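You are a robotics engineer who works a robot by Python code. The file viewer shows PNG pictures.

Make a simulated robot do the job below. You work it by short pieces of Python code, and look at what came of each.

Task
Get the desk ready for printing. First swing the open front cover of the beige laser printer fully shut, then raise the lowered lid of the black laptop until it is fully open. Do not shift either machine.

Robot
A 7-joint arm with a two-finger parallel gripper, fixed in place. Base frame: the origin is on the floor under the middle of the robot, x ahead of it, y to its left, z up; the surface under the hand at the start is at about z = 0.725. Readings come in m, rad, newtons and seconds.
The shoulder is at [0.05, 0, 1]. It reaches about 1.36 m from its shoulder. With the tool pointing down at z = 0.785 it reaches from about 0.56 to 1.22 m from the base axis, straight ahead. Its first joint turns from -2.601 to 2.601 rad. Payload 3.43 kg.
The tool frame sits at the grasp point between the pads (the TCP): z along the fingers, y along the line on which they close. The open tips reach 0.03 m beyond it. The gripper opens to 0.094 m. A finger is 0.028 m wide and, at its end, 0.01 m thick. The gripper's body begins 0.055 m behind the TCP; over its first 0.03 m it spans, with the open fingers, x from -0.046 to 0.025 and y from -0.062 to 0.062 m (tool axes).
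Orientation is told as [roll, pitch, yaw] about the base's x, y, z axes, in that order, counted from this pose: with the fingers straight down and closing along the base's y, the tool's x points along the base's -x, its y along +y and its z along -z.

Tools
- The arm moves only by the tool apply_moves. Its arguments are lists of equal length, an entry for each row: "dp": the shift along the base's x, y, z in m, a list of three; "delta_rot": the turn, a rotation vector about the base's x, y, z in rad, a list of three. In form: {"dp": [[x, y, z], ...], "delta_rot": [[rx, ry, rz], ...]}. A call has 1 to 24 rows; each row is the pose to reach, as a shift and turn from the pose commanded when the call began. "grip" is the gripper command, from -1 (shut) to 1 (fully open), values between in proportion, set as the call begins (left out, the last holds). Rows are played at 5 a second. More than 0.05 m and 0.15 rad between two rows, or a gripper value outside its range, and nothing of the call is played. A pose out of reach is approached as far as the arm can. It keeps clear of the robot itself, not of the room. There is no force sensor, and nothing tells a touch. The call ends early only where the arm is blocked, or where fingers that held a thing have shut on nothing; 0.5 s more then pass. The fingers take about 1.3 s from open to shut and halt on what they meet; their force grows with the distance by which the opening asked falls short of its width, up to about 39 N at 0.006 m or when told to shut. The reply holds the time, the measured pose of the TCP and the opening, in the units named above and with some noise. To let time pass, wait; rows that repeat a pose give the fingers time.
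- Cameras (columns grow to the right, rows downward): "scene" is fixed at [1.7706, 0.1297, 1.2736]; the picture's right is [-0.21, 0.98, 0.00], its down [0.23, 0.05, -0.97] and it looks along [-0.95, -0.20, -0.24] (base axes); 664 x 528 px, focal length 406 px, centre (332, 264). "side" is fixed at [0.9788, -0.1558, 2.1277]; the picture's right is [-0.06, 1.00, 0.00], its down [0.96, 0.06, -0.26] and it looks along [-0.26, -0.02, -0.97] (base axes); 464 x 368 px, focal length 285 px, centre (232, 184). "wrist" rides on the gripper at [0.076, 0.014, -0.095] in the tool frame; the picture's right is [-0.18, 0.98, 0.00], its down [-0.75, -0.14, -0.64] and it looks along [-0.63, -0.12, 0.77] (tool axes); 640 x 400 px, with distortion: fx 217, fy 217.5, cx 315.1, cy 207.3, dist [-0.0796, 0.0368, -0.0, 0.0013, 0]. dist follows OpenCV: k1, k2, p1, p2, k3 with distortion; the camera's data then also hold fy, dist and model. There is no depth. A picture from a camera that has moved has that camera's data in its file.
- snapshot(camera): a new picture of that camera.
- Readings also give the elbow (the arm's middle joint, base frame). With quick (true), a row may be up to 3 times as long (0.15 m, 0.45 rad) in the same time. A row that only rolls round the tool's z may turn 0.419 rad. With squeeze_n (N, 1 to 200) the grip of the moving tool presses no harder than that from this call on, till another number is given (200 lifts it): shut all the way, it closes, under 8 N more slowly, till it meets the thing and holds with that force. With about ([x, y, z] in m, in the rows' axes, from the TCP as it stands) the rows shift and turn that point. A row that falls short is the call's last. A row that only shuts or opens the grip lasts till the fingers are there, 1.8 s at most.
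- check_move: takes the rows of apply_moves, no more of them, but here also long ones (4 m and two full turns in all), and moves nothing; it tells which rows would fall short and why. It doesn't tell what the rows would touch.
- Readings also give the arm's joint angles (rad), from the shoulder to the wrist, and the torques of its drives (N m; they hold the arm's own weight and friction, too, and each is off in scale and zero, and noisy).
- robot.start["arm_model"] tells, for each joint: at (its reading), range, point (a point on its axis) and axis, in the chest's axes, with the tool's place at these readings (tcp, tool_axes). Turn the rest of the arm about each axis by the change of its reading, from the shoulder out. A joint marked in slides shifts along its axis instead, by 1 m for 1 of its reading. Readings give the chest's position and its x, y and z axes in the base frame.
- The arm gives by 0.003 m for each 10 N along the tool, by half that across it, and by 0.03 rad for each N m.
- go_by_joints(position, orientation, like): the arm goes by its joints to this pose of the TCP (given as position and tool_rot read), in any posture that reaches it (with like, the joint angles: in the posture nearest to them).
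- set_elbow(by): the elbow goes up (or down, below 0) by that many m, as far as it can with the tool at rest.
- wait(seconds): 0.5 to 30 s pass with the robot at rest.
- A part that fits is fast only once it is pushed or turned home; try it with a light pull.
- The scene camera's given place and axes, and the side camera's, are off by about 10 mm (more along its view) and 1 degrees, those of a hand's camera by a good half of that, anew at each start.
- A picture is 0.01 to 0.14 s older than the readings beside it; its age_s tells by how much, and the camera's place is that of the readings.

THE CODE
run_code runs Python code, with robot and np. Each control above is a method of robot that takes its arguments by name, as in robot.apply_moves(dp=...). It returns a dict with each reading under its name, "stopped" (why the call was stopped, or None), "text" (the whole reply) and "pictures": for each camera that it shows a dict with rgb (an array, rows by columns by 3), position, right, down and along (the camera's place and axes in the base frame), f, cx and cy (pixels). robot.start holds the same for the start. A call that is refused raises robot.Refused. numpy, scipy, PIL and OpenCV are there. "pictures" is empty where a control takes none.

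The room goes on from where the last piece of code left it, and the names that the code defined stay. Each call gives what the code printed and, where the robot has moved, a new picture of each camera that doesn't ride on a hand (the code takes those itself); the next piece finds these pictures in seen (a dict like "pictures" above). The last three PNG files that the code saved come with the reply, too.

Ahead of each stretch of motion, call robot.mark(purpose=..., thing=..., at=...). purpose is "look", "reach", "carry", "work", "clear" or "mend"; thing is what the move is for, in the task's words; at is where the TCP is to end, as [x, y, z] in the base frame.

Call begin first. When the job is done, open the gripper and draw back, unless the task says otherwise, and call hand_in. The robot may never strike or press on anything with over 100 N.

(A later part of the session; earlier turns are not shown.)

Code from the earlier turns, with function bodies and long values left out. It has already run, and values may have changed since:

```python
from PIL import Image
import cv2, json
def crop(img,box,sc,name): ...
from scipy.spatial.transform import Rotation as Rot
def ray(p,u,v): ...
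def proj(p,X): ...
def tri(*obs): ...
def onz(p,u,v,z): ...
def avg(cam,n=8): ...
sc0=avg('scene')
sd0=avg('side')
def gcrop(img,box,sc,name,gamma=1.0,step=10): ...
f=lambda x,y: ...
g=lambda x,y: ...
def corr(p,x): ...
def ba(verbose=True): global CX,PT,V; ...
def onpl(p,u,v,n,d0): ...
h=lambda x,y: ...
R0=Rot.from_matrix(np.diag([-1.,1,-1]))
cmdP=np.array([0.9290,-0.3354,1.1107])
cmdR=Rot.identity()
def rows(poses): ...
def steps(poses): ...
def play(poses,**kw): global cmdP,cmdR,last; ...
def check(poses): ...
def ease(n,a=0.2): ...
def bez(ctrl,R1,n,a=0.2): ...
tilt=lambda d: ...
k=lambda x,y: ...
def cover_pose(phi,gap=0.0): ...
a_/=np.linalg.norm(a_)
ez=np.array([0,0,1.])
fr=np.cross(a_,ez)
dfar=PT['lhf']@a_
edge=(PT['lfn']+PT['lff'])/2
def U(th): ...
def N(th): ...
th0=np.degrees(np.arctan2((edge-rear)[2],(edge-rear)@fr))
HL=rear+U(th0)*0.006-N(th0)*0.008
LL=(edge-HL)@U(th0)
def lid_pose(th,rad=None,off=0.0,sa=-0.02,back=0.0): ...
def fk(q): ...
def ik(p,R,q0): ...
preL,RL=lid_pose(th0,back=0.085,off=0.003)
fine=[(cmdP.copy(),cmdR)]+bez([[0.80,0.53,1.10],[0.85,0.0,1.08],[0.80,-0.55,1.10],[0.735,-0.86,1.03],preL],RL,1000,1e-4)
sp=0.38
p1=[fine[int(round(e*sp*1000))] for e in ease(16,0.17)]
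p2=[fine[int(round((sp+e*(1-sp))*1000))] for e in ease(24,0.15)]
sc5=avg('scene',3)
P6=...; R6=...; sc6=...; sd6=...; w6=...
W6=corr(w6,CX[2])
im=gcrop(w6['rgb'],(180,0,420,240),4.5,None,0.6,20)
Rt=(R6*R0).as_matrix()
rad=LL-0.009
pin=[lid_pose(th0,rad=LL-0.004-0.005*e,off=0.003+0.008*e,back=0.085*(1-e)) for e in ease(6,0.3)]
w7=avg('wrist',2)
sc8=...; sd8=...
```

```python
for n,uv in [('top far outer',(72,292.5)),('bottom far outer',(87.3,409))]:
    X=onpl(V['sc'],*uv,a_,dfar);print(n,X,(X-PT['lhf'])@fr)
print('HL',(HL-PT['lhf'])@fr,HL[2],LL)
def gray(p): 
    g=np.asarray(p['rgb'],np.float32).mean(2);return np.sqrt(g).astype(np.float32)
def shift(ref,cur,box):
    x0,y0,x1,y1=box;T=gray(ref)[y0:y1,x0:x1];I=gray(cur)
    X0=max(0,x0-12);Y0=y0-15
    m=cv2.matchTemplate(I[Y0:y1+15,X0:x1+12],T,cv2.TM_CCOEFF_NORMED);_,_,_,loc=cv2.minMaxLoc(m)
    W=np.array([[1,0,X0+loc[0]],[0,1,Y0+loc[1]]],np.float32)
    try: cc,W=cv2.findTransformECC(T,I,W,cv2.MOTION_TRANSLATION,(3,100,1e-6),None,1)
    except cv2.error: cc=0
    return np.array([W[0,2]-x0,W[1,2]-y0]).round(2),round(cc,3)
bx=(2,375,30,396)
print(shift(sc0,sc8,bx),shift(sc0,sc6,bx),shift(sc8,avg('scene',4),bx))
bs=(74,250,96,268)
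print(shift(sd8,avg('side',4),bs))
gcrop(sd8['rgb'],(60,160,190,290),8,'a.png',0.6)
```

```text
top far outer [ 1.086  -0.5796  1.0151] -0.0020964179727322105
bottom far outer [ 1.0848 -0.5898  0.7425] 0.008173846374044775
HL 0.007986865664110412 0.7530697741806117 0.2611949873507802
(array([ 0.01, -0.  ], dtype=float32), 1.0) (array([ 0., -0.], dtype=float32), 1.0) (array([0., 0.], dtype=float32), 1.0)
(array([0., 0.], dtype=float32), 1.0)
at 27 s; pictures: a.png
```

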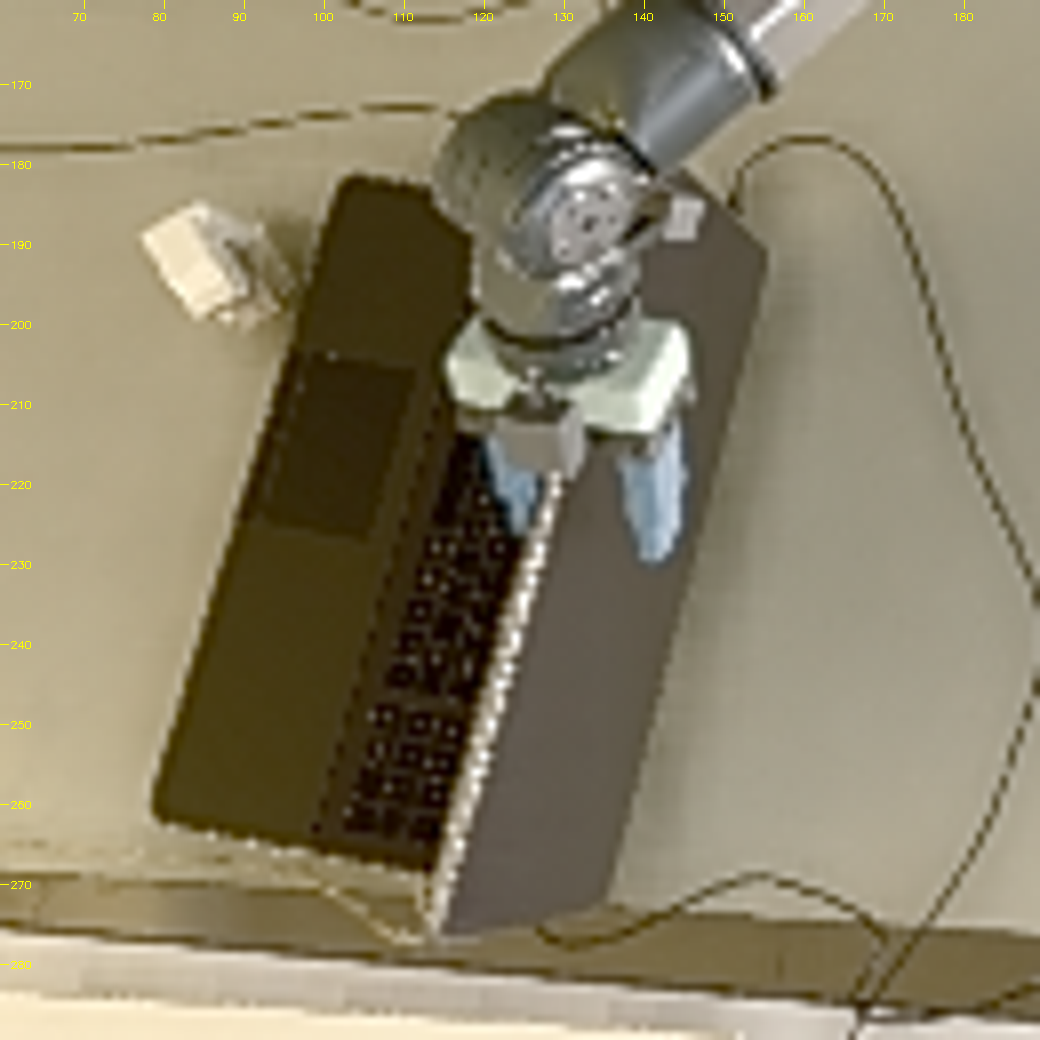

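```python
H2=HL+fr*0.005+ez*0.005
P90=cmdP.copy();R90=cmdR
ax=np.cross(fr,ez)
def lp(d,off=0.0,back=0.0):
    Rr=Rot.from_rotvec(ax*np.radians(d));R=Rr*R90
    z=(R*R0).as_matrix()[:,2]
    return H2+Rr.apply(P90-H2)+N(90+d)*off-z*back,R
print(lp(10)[0],lid_pose(100,rad=rad-0.002,off=0.024)[0])
robot.mark(purpose='work',thing='lid of the black laptop',at=lp(40)[0].tolist())
d=0.0;hist=[]
def advance(dmax,step=2.5):
    global d
    while d<dmax-1e-6:
        d+=step
        play([lp(d)])
        p=avg('scene',1);sh,cc=shift(sc8,p,bx);s2,c2=shift(sd8,avg('side',1),bs)
        hist.append((d,p))
        print('  d',d,'base',sh,cc,s2)
        if last['stopped'] or np.abs(sh).max()>0.25 or np.abs(s2).max()>0.25 or abs(last['joint torques'][0])>9: break
advance(45)
w9=avg('wrist',3);sd9=avg('side',4);sc9=avg('scene',4)
gcrop(w9['rgb'],(0,0,640,400),1.5,'a.png',0.7,40)
gcrop(sc9['rgb'],(0,220,300,425),5,'b.png',0.6)
```

```text
[ 0.87753831 -0.49776642  0.9945039 ] [ 0.87765237 -0.49682913  0.99529618]
stopped None t 27.7 pos [0.8736, -0.5303, 1.0016] cmd [ 0.8737 -0.529   1.0018] rot [-0.044, -0.613, -0.092] [-0.053 -0.61  -0.091] open 0.0523
 q [0.623, 1.758, 0.204, 0.185, 0.272, -1.206, -0.541] tau [-3.94, 25.21, 6.18, 1.86, 1.15, 0.47, 0.21]
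  d 2.5 base [ 0. -0.] 1.0 [ 0. -0.]
stopped None t 28.2 pos [0.8743, -0.5203, 1.0003] cmd [ 0.875  -0.5185  0.9998] rot [-0.106, -0.608, -0.057] [-0.106 -0.608 -0.06 ] open 0.0523
 q [0.604, 1.758, 0.201, 0.18, 0.223, -1.18, -0.538] tau [-3.47, 23.31, 5.3, 0.74, 0.89, 0.17, 0.21]
  d 5.0 base [0. 0.] 1.0 [ 0.   -0.01]
stopped None t 28.8 pos [0.8767, -0.5099, 0.9976] cmd [ 0.8763 -0.5081  0.9974] rot [-0.154, -0.61, -0.03] [-0.159 -0.605 -0.03 ] open 0.0523
 q [0.586, 1.756, 0.195, 0.176, 0.185, -1.155, -0.531] tau [-3.47, 22.89, 5.62, 1.26, 0.86, 0.27, 0.22]
  d 7.5 base [ 0.01 -0.01] 1.0 [0.   0.01]
stopped None t 29.5 pos [0.8762, -0.4978, 0.9946] cmd [ 0.8775 -0.4978  0.9945] rot [-0.21, -0.597, 0.0] [-0.212 -0.6   -0.   ] open 0.052
 q [0.567, 1.752, 0.192, 0.173, 0.133, -1.138, -0.522] tau [-2.74, 22.34, 5.45, 1.53, 0.76, 0.27, 0.18]
  d 10.0 base [ 0.01 -0.  ] 1.0 [ 0. -0.]
stopped None t 30.1 pos [0.8789, -0.4875, 0.9908] cmd [ 0.8788 -0.4876  0.9912] rot [-0.271, -0.595, 0.037] [-0.264 -0.594  0.029] open 0.0522
 q [0.548, 1.749, 0.187, 0.168, 0.086, -1.107, -0.517] tau [-2.8, 22.03, 5.91, 2.18, 0.73, 0.35, 0.19]
  d 12.5 base [ 0.01 -0.01] 1.0 [ 0.   -0.01]
stopped None t 30.7 pos [0.8792, -0.4777, 0.9874] cmd [ 0.88   -0.4776  0.9874] rot [-0.32, -0.586, 0.06] [-0.316 -0.587  0.058] open 0.0521
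 q [0.529, 1.744, 0.183, 0.164, 0.035, -1.086, -0.497] tau [-3.93, 22.85, 7.73, 2.9, 0.79, 0.46, 0.1]
  d 15.0 base [ 0. -0.] 1.0 [ 0.01 -0.01]
stopped None t 31.2 pos [0.8811, -0.4685, 0.9844] cmd [ 0.8812 -0.4677  0.9832] rot [-0.365, -0.581, 0.084] [-0.367 -0.579  0.086] open 0.0521
 q [0.513, 1.738, 0.18, 0.161, -0.007, -1.063, -0.487] tau [-3.2, 21.78, 6.21, 2.18, 0.6, 0.57, 0.17]
  d 17.5 base [-0.  0.] 1.0 [ 0. -0.]
stopped None t 31.7 pos [0.8832, -0.4577, 0.9793] cmd [ 0.8824 -0.4581  0.9786] rot [-0.419, -0.572, 0.114] [-0.418 -0.569  0.114] open 0.052
 q [0.492, 1.731, 0.176, 0.157, -0.061, -1.038, -0.469] tau [-2.67, 22.44, 7.63, 2.85, 0.46, 0.71, 0.17]
  d 20.0 base [-0.01  0.01] 0.999 [ 0. -0.]
stopped None t 32.2 pos [0.8827, -0.4502, 0.9754] cmd [ 0.8835 -0.4486  0.9735] rot [-0.464, -0.558, 0.141] [-0.468 -0.559  0.141] open 0.052
 q [0.475, 1.724, 0.173, 0.154, -0.11, -1.023, -0.456] tau [-3.42, 20.99, 6.64, 2.32, 0.45, 0.48, 0.23]
  d 22.5 base [-0.01  0.01] 0.999 [0.01 0.  ]
stopped None t 32.9 pos [0.8847, -0.4394, 0.9686] cmd [ 0.8846 -0.4394  0.968 ] rot [-0.518, -0.551, 0.168] [-0.518 -0.547  0.167] open 0.0519
 q [0.456, 1.714, 0.169, 0.15, -0.166, -0.993, -0.435] tau [-0.72, 19.79, 5.75, 2.57, 0.56, 0.46, 0.13]
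  d 25.0 base [-0.01  0.02] 0.999 [0. 0.]
stopped None t 33.5 pos [0.8851, -0.4293, 0.9625] cmd [ 0.8857 -0.4305  0.9622] rot [-0.561, -0.533, 0.192] [-0.566 -0.534  0.192] open 0.0519
 q [0.438, 1.705, 0.168, 0.148, -0.215, -0.979, -0.421] tau [-2.53, 20.72, 5.11, 1.18, 0.27, 0.53, 0.24]
  d 27.5 base [-0.02  0.02] 0.999 [0.01 0.02]
stopped None t 34.0 pos [0.8863, -0.4215, 0.9554] cmd [ 0.8868 -0.4218  0.9559] rot [-0.612, -0.526, 0.216] [-0.614 -0.52   0.216] open 0.0519
 q [0.419, 1.691, 0.164, 0.145, -0.272, -0.951, -0.394] tau [-0.9, 20.53, 5.22, 1.13, 0.29, 0.55, 0.18]
  d 30.0 base [-0.01  0.02] 0.999 [ 0.01 -0.01]
stopped None t 34.8 pos [0.8889, -0.4139, 0.9497] cmd [ 0.8878 -0.4133  0.9493] rot [-0.661, -0.506, 0.243] [-0.661 -0.505  0.239] open 0.0516
 q [0.401, 1.679, 0.161, 0.141, -0.333, -0.932, -0.374] tau [-1.11, 21.62, 5.17, 1.4, 0.08, 0.68, 0.19]
  d 32.5 base [-0.02  0.02] 0.999 [-0.01 -0.01]
stopped None t 35.4 pos [0.8893, -0.4059, 0.944] cmd [ 0.8888 -0.4052  0.9423] rot [-0.703, -0.496, 0.261] [-0.707 -0.489  0.261] open 0.0516
 q [0.386, 1.667, 0.159, 0.14, -0.384, -0.913, -0.349] tau [-1.1, 20.22, 3.25, 0.41, -0.02, 0.47, 0.16]
  d 35.0 base [ 0.02 -0.  ] 1.0 [0.01 0.  ]
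stopped None t 36.0 pos [0.8889, -0.397, 0.9349] cmd [ 0.8898 -0.3974  0.9349] rot [-0.754, -0.473, 0.286] [-0.753 -0.472  0.282] open 0.0521
 q [0.368, 1.653, 0.155, 0.138, -0.45, -0.895, -0.321] tau [-2.0, 20.55, 4.47, 1.42, 0.09, 0.68, 0.16]
  d 37.5 base [0.02 0.01] 1.0 [0.01 0.  ]
stopped None t 36.8 pos [0.8914, -0.3911, 0.9282] cmd [ 0.8907 -0.3899  0.9273] rot [-0.799, -0.456, 0.306] [-0.797 -0.455  0.302] open 0.0528
 q [0.354, 1.639, 0.154, 0.134, -0.511, -0.876, -0.293] tau [-6.73, 17.97, 2.43, 0.63, 0.83, 0.62, 0.22]
  d 40.0 base [-0.33 -1.53] 0.988 [-0.45  0.05]
at 37 s; pictures: scene, side, a.png, b.png
```

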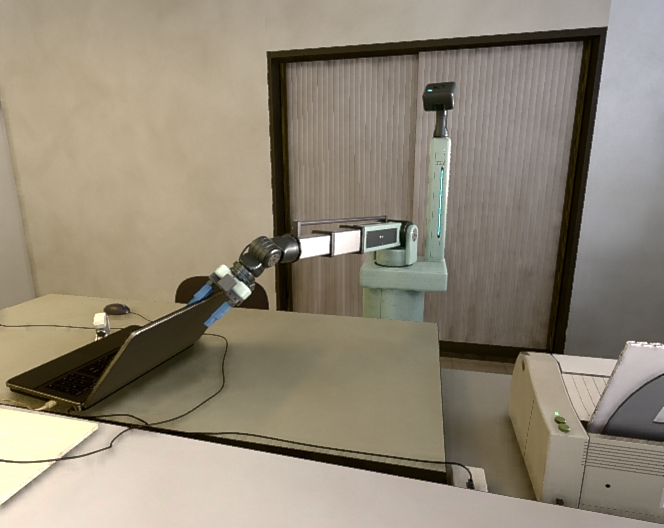

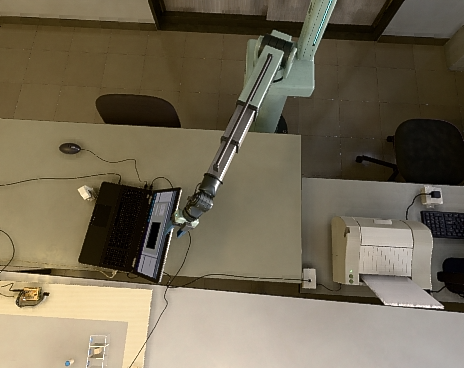

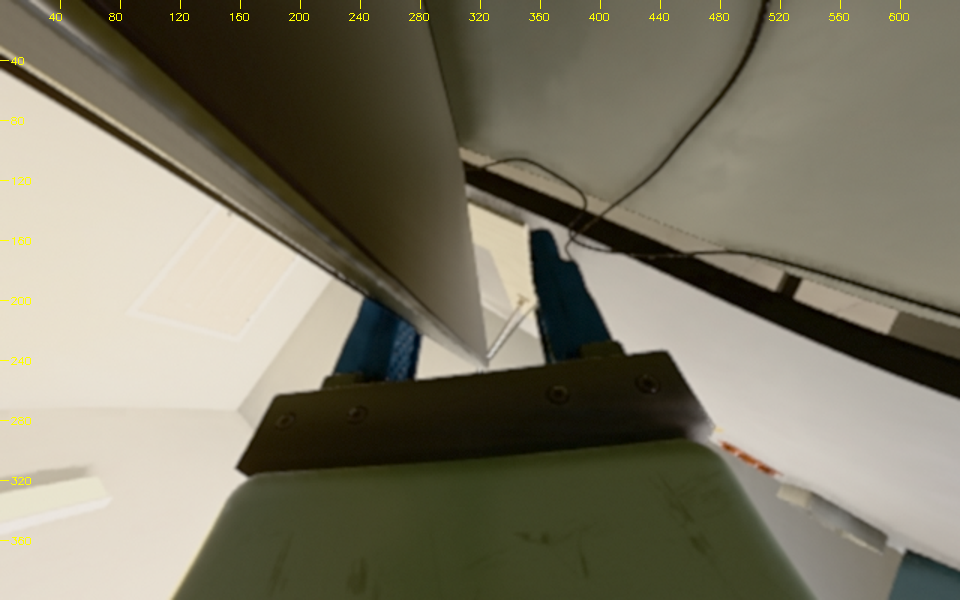

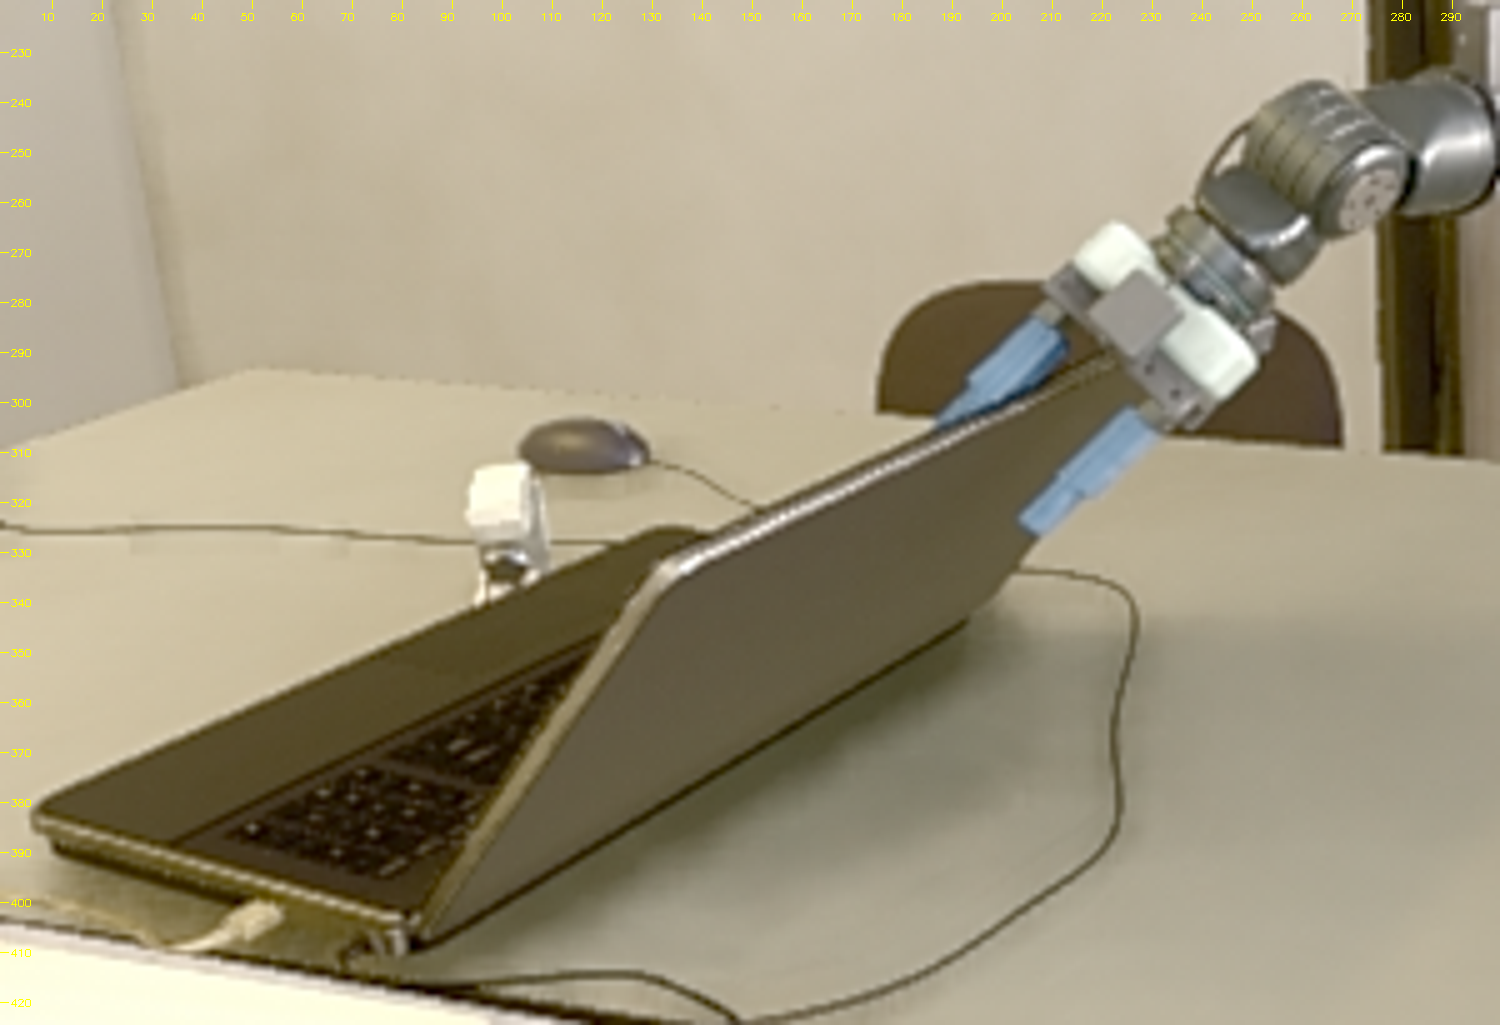

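```python
ps=[lp(40,off=-0.002),lp(40,off=-0.006),lp(40,off=-0.012,back=0.003),lp(40,off=-0.018,back=0.014),lp(40,off=-0.022,back=0.034),lp(40,off=-0.024,back=0.06),lp(40,off=-0.032,back=0.087),lp(40,off=-0.048,back=0.112),lp(40,off=-0.068,back=0.132),lp(40,off=-0.084,back=0.145),lp(40,off=-0.09,back=0.15)]
check(ps)
robot.mark(purpose='clear',thing='lid of the black laptop',at=ps[-1][0].tolist())
play(ps,grip=1)
sdA=avg('side',4);scA=avg('scene',4)
print('base shift',shift(sc0,scA,bx),shift(sd8,sdA,bs))
print('printer shift',shift(sc0,scA,(530,430,610,500)),shift(sd0,sdA,(328,222,348,286)))
print('lid vs d=37.5',shift(hist[-2][1],scA,(118,322,150,350)),'vs d=40',shift(hist[-1][1],scA,(118,322,150,350)))
gcrop(scA['rgb'],(0,220,300,425),5,'b.png',0.6)
gcrop(sdA['rgb'],(322,185,442,295),8,'c.png',1)
```

```text
every row is in reach (np.float64(0.02968164415931169), 0.0)
stopped None t 39.4 pos [0.8054, -0.3683, 1.0779] cmd [ 0.8065 -0.3695  1.0792] rot [-0.795, -0.456, 0.301] [-0.797 -0.455  0.302] open 0.0935
 q [0.367, 1.854, 0.124, 0.106, -0.436, -1.068, -0.421] tau [1.1, 18.85, 14.08, 5.8, -0.35, 0.84, 0.18]
base shift (array([0.01, 0.  ], dtype=float32), 1.0) (array([0.  , 0.01], dtype=float32), 0.999)
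printer shift (array([ 0.02, -0.  ], dtype=float32), 0.998) (array([-0.02, -0.02], dtype=float32), 0.997)
lid vs d=37.5 (array([1.2 , 0.34], dtype=float32), 0.966) vs d=40 (array([-2.62, -1.46], dtype=float32), 0.761)
at 39 s; pictures: scene, side, b.png, c.png
```

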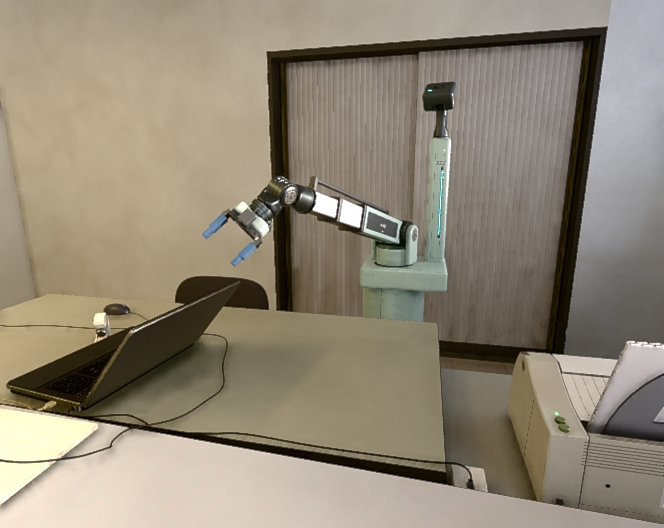

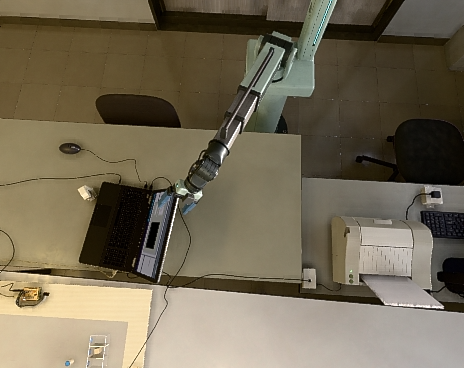

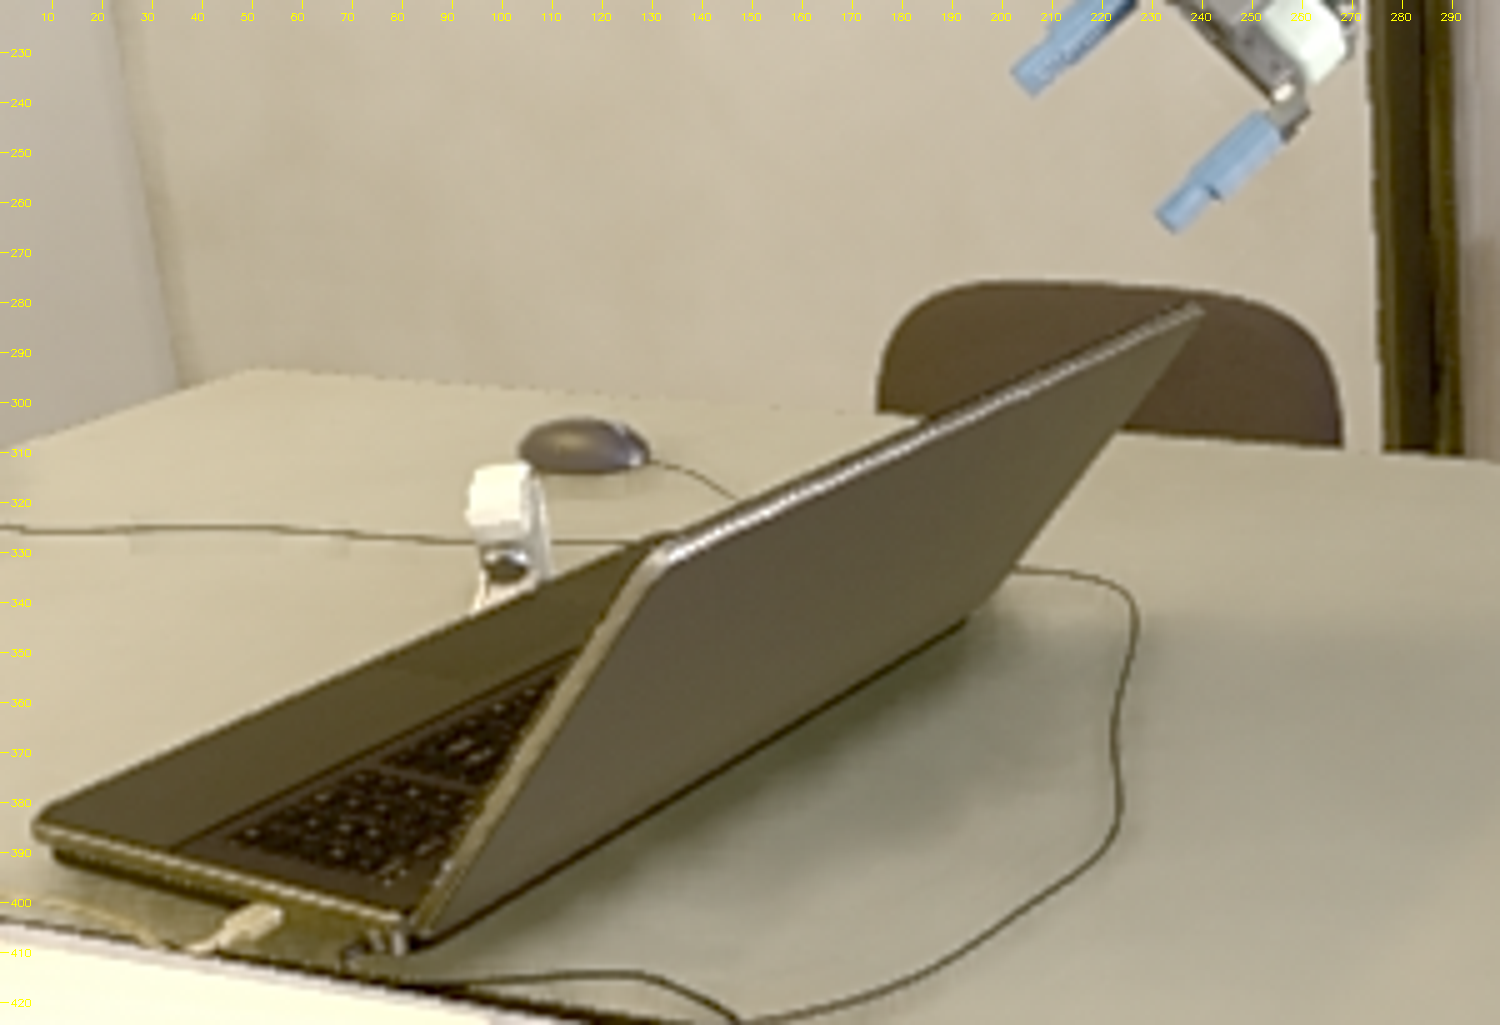

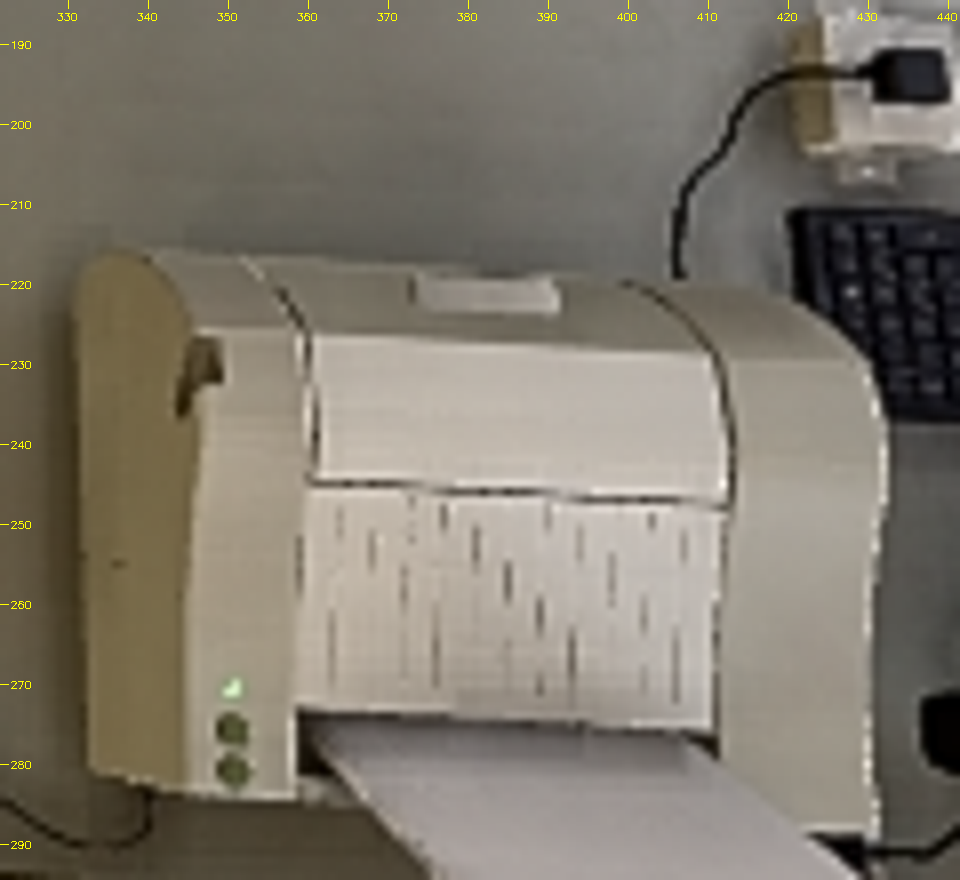

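Request:
hand_in()

```text
Handed in.
```

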